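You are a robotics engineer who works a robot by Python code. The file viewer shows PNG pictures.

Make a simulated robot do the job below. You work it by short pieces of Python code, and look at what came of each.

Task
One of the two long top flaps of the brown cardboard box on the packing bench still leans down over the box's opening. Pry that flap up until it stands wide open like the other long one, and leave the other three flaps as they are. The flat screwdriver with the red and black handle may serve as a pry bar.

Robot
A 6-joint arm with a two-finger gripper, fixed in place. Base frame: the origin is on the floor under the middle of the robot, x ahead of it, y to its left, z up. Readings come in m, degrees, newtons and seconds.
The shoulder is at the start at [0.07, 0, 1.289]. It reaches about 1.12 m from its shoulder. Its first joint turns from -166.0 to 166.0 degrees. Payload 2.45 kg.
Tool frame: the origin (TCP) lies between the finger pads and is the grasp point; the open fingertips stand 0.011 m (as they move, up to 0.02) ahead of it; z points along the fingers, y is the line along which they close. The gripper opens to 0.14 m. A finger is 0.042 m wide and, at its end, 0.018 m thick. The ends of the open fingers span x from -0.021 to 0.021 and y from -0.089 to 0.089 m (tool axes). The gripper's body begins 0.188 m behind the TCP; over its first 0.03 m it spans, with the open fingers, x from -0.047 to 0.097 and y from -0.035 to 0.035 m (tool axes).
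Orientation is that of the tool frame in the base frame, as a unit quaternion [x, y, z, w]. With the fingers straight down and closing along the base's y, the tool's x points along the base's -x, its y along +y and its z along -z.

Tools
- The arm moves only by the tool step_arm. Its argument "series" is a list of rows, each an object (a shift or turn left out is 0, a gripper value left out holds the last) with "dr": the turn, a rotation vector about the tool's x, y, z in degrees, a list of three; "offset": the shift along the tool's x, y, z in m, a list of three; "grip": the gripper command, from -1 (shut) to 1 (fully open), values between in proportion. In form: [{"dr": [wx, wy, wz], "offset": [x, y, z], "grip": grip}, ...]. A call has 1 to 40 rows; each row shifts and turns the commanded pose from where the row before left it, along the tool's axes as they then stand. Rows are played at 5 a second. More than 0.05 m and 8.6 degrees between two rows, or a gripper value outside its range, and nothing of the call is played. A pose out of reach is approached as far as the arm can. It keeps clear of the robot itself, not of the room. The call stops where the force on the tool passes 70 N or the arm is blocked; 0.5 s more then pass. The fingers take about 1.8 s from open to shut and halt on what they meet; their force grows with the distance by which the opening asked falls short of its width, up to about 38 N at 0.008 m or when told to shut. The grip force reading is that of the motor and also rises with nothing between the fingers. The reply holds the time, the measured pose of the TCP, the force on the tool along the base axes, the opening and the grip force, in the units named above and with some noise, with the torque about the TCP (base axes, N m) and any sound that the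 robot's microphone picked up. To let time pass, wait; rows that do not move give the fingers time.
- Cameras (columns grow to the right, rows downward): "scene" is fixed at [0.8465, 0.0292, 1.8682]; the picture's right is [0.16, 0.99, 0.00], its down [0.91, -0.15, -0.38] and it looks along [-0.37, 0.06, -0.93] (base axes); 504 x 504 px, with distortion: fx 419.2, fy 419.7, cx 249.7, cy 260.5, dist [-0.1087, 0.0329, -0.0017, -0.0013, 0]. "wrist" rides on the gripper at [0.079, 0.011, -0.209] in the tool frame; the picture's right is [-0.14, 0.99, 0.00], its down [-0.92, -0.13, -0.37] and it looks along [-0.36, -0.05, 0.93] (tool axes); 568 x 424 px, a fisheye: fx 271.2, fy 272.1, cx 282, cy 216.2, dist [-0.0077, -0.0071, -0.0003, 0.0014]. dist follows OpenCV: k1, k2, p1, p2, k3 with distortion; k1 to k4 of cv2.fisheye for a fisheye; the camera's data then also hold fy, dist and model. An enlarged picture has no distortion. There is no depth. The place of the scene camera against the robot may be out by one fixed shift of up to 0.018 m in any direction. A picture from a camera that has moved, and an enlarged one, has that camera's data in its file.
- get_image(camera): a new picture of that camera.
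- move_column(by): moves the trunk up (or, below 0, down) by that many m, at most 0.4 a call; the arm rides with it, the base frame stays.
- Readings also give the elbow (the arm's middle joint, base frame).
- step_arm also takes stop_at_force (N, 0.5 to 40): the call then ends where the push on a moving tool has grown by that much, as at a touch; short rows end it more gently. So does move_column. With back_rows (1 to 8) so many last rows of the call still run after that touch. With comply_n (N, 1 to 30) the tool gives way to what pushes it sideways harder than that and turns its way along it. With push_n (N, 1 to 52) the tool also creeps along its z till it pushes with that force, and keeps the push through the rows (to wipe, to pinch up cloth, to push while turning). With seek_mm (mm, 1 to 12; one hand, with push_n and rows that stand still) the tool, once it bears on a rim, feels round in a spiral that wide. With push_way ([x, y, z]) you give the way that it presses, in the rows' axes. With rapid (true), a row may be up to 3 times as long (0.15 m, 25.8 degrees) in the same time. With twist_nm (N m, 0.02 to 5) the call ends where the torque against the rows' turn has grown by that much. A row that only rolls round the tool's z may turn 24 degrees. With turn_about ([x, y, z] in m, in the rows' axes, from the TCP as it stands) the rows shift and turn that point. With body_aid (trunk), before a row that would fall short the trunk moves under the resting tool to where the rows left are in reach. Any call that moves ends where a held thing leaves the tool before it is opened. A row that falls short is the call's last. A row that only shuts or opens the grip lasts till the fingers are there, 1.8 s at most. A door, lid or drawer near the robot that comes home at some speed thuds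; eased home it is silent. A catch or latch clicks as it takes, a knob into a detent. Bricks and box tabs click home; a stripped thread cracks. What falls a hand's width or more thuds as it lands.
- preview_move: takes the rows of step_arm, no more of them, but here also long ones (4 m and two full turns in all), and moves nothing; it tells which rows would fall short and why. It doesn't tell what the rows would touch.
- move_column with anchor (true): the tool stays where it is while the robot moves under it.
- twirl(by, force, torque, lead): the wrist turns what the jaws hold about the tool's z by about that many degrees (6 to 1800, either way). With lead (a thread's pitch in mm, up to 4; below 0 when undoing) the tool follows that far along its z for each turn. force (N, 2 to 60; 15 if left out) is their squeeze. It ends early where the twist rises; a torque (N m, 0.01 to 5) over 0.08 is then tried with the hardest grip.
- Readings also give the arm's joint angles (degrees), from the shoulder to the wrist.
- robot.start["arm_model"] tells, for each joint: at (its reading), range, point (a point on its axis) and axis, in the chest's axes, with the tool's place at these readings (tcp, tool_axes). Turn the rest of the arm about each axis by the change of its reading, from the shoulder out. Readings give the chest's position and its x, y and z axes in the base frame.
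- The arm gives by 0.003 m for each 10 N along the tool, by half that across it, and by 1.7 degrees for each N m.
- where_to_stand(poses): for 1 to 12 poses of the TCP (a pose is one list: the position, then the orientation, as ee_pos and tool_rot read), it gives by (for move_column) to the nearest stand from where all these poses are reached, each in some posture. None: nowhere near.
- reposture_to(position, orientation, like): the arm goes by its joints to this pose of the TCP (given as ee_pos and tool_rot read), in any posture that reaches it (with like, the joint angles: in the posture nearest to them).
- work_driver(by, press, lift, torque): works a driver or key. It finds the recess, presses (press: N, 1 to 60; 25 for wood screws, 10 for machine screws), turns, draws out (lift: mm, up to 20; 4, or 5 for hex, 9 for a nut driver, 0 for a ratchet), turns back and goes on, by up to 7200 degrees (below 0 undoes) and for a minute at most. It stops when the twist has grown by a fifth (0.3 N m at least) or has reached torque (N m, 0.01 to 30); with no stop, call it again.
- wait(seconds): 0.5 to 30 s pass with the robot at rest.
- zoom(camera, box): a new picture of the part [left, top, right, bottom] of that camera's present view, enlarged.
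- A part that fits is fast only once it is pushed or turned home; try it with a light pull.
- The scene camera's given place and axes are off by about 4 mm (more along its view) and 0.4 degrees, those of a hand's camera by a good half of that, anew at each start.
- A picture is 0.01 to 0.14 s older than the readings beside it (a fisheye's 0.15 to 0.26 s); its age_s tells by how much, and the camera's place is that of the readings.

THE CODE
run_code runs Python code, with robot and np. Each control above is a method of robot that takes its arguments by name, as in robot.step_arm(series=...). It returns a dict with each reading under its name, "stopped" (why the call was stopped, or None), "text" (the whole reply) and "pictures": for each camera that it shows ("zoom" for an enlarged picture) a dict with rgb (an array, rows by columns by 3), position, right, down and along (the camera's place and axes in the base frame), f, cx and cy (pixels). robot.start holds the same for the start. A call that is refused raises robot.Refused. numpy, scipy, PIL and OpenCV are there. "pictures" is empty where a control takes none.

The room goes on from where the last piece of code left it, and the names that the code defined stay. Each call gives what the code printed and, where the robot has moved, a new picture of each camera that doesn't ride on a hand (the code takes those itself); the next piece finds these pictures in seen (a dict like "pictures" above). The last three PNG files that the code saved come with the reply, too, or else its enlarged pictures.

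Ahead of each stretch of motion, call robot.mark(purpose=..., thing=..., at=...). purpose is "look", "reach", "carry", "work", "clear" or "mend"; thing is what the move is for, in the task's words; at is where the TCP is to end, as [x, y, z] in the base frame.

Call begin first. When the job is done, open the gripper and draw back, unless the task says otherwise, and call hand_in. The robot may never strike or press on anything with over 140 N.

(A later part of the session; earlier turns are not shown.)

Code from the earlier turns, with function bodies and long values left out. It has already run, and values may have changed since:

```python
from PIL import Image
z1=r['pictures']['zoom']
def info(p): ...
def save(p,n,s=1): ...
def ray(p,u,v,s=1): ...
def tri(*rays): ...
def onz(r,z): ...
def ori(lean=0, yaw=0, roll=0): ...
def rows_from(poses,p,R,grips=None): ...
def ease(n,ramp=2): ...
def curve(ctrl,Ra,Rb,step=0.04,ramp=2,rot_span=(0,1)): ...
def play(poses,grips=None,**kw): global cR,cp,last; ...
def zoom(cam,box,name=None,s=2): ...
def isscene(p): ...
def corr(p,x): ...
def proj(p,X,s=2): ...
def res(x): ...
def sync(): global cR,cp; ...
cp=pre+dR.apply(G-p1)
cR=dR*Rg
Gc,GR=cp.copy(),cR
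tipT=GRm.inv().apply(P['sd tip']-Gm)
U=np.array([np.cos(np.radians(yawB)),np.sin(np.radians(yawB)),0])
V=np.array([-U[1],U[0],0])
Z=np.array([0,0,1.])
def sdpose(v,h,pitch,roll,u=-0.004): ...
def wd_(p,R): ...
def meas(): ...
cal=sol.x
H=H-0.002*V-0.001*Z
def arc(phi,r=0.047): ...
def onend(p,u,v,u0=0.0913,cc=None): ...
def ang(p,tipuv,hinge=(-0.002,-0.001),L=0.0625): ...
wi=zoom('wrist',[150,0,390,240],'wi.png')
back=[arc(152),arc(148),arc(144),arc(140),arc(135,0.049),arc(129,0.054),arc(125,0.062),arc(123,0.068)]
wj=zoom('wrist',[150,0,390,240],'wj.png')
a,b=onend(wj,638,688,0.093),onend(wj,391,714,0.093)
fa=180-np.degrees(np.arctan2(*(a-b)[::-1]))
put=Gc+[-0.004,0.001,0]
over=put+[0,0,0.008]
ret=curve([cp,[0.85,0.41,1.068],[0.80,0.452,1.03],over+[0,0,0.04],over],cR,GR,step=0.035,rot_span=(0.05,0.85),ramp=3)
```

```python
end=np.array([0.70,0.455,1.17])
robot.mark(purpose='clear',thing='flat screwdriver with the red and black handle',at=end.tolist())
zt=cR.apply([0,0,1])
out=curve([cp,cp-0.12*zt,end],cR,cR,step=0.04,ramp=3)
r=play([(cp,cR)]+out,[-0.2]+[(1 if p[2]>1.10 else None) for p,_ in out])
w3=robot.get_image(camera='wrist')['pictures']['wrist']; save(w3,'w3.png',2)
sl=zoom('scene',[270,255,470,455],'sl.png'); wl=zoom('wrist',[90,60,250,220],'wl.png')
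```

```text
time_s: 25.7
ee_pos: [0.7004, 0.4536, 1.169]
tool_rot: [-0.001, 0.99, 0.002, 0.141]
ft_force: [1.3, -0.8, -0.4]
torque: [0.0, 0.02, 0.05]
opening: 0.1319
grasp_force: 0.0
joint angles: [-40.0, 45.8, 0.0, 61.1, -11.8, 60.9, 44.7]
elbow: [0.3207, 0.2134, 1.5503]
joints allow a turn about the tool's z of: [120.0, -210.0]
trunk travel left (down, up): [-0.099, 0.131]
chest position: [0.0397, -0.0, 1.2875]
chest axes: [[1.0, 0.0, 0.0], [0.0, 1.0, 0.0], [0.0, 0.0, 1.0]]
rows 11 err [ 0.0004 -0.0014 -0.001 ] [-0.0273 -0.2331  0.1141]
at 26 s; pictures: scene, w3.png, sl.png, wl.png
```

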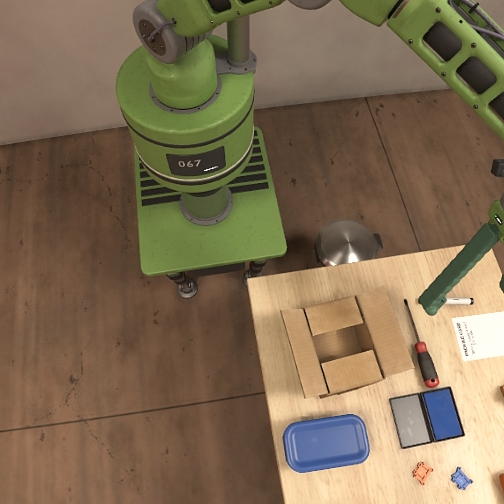

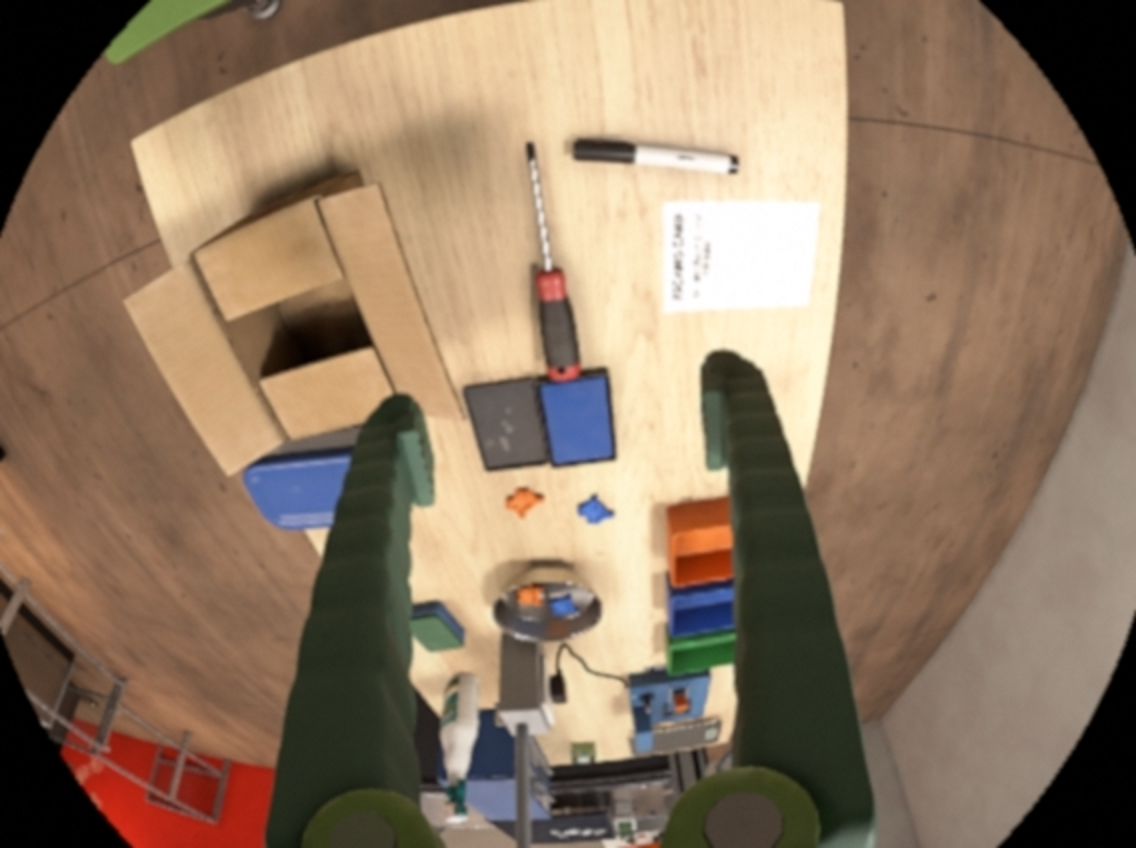

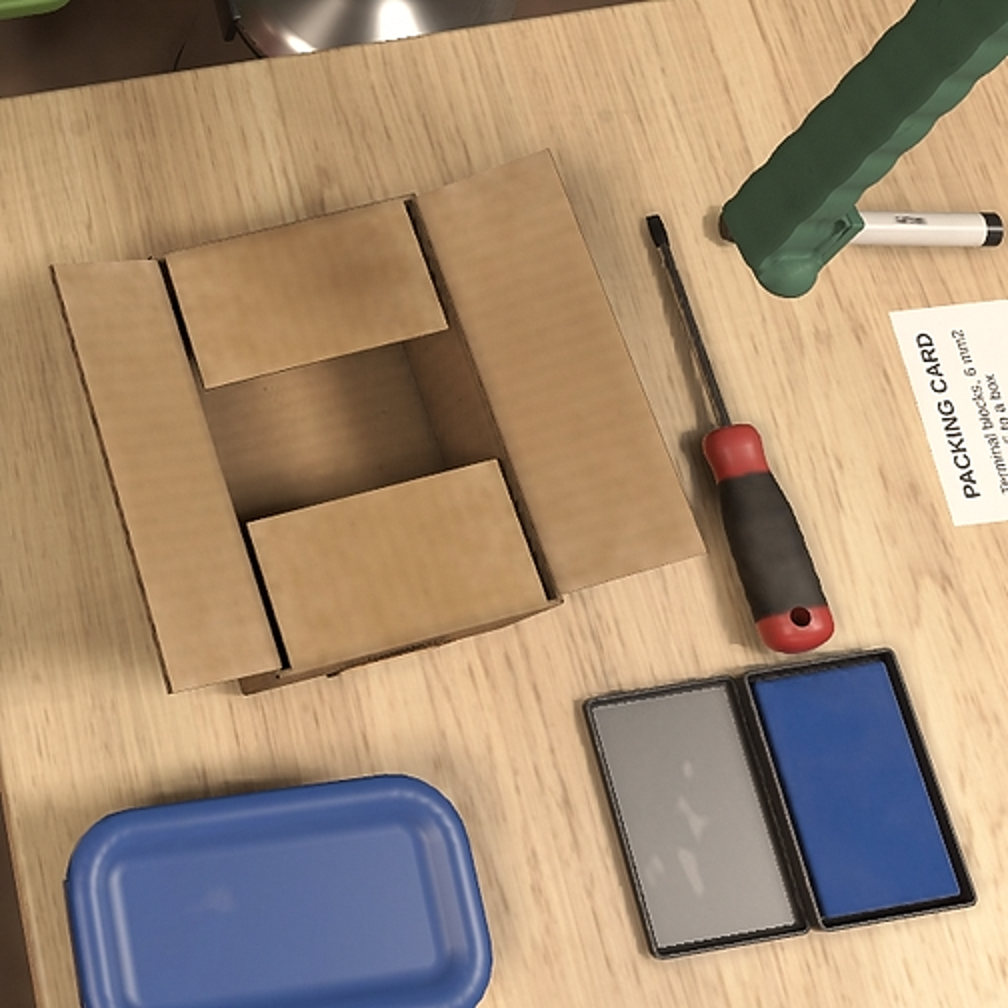

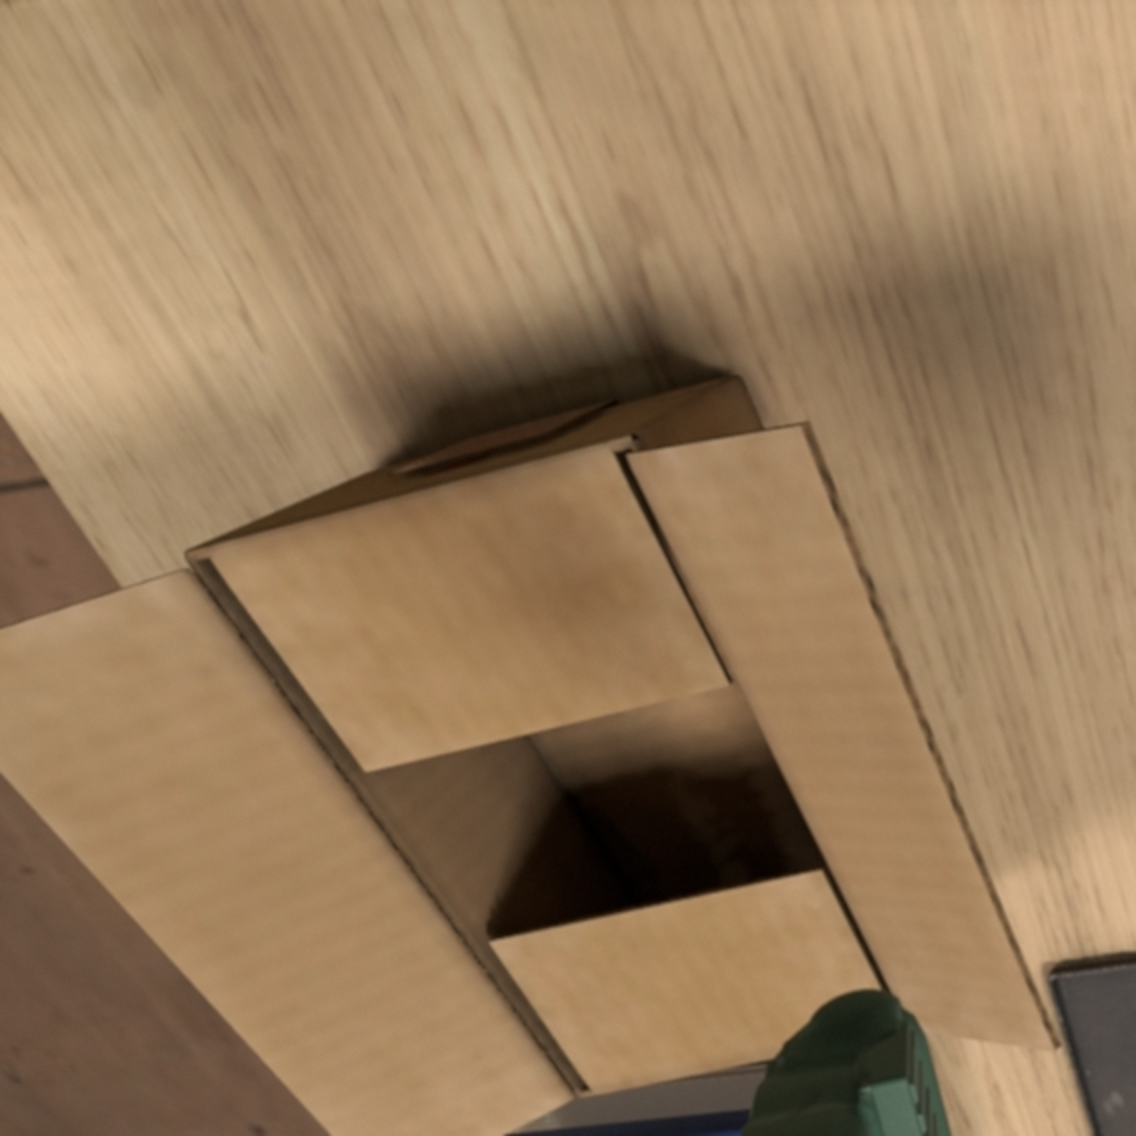

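```python
def T(a,b):
    X,e=tri(ray(corr(sl,cal),*a,2),ray(corr(wl,cal),*b,2)); return np.array([U,V,Z])@(X-H)
tn,hn,tf=T((548,149),(803,425)),T((416,197),(627,455)),T((706,553),(1055,1048))
d=tn-hn; print(tn,hn,tf,'pried flap',180-np.degrees(np.arctan2(d[2],d[1])))
print('short near',T((206,389),(367,771)),'short far',T((247,523),(490,941)),'corner',T((149,258),(186,553)))
z1b=zoom('scene',[270,280,400,410])
Image.fromarray(np.hstack([z1['rgb'],z1b['rgb']])).save('cmp.png')
```

```text
[-0.0913  0.0517  0.0311] [-0.0906 -0.0033  0.0023] [0.0898 0.0535 0.032 ] pried flap 152.38106011183345
short near [-0.0284 -0.121  -0.0021] short far [ 0.0315 -0.1202 -0.0026] corner [-0.092  -0.129  -0.0032]
at 26 s; pictures: cmp.png
```

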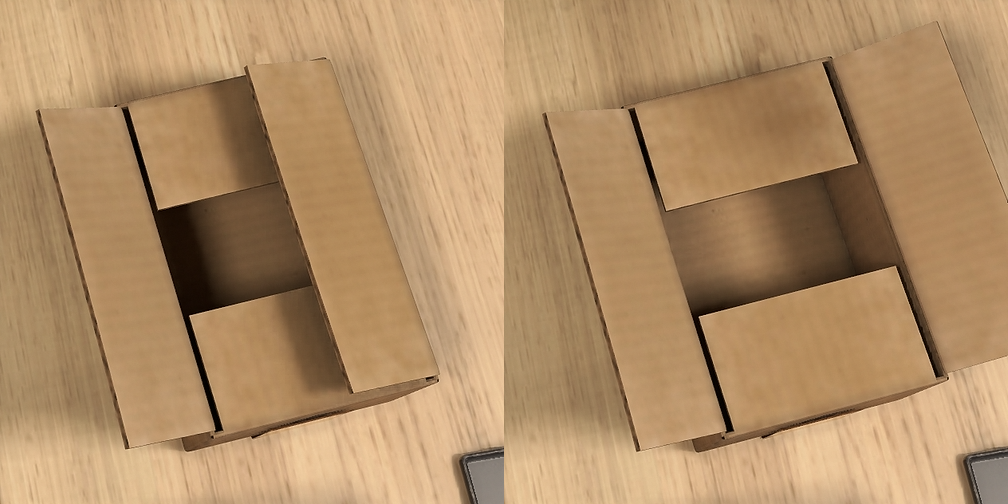

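Request:
hand_in()

```text
Handed in.
```

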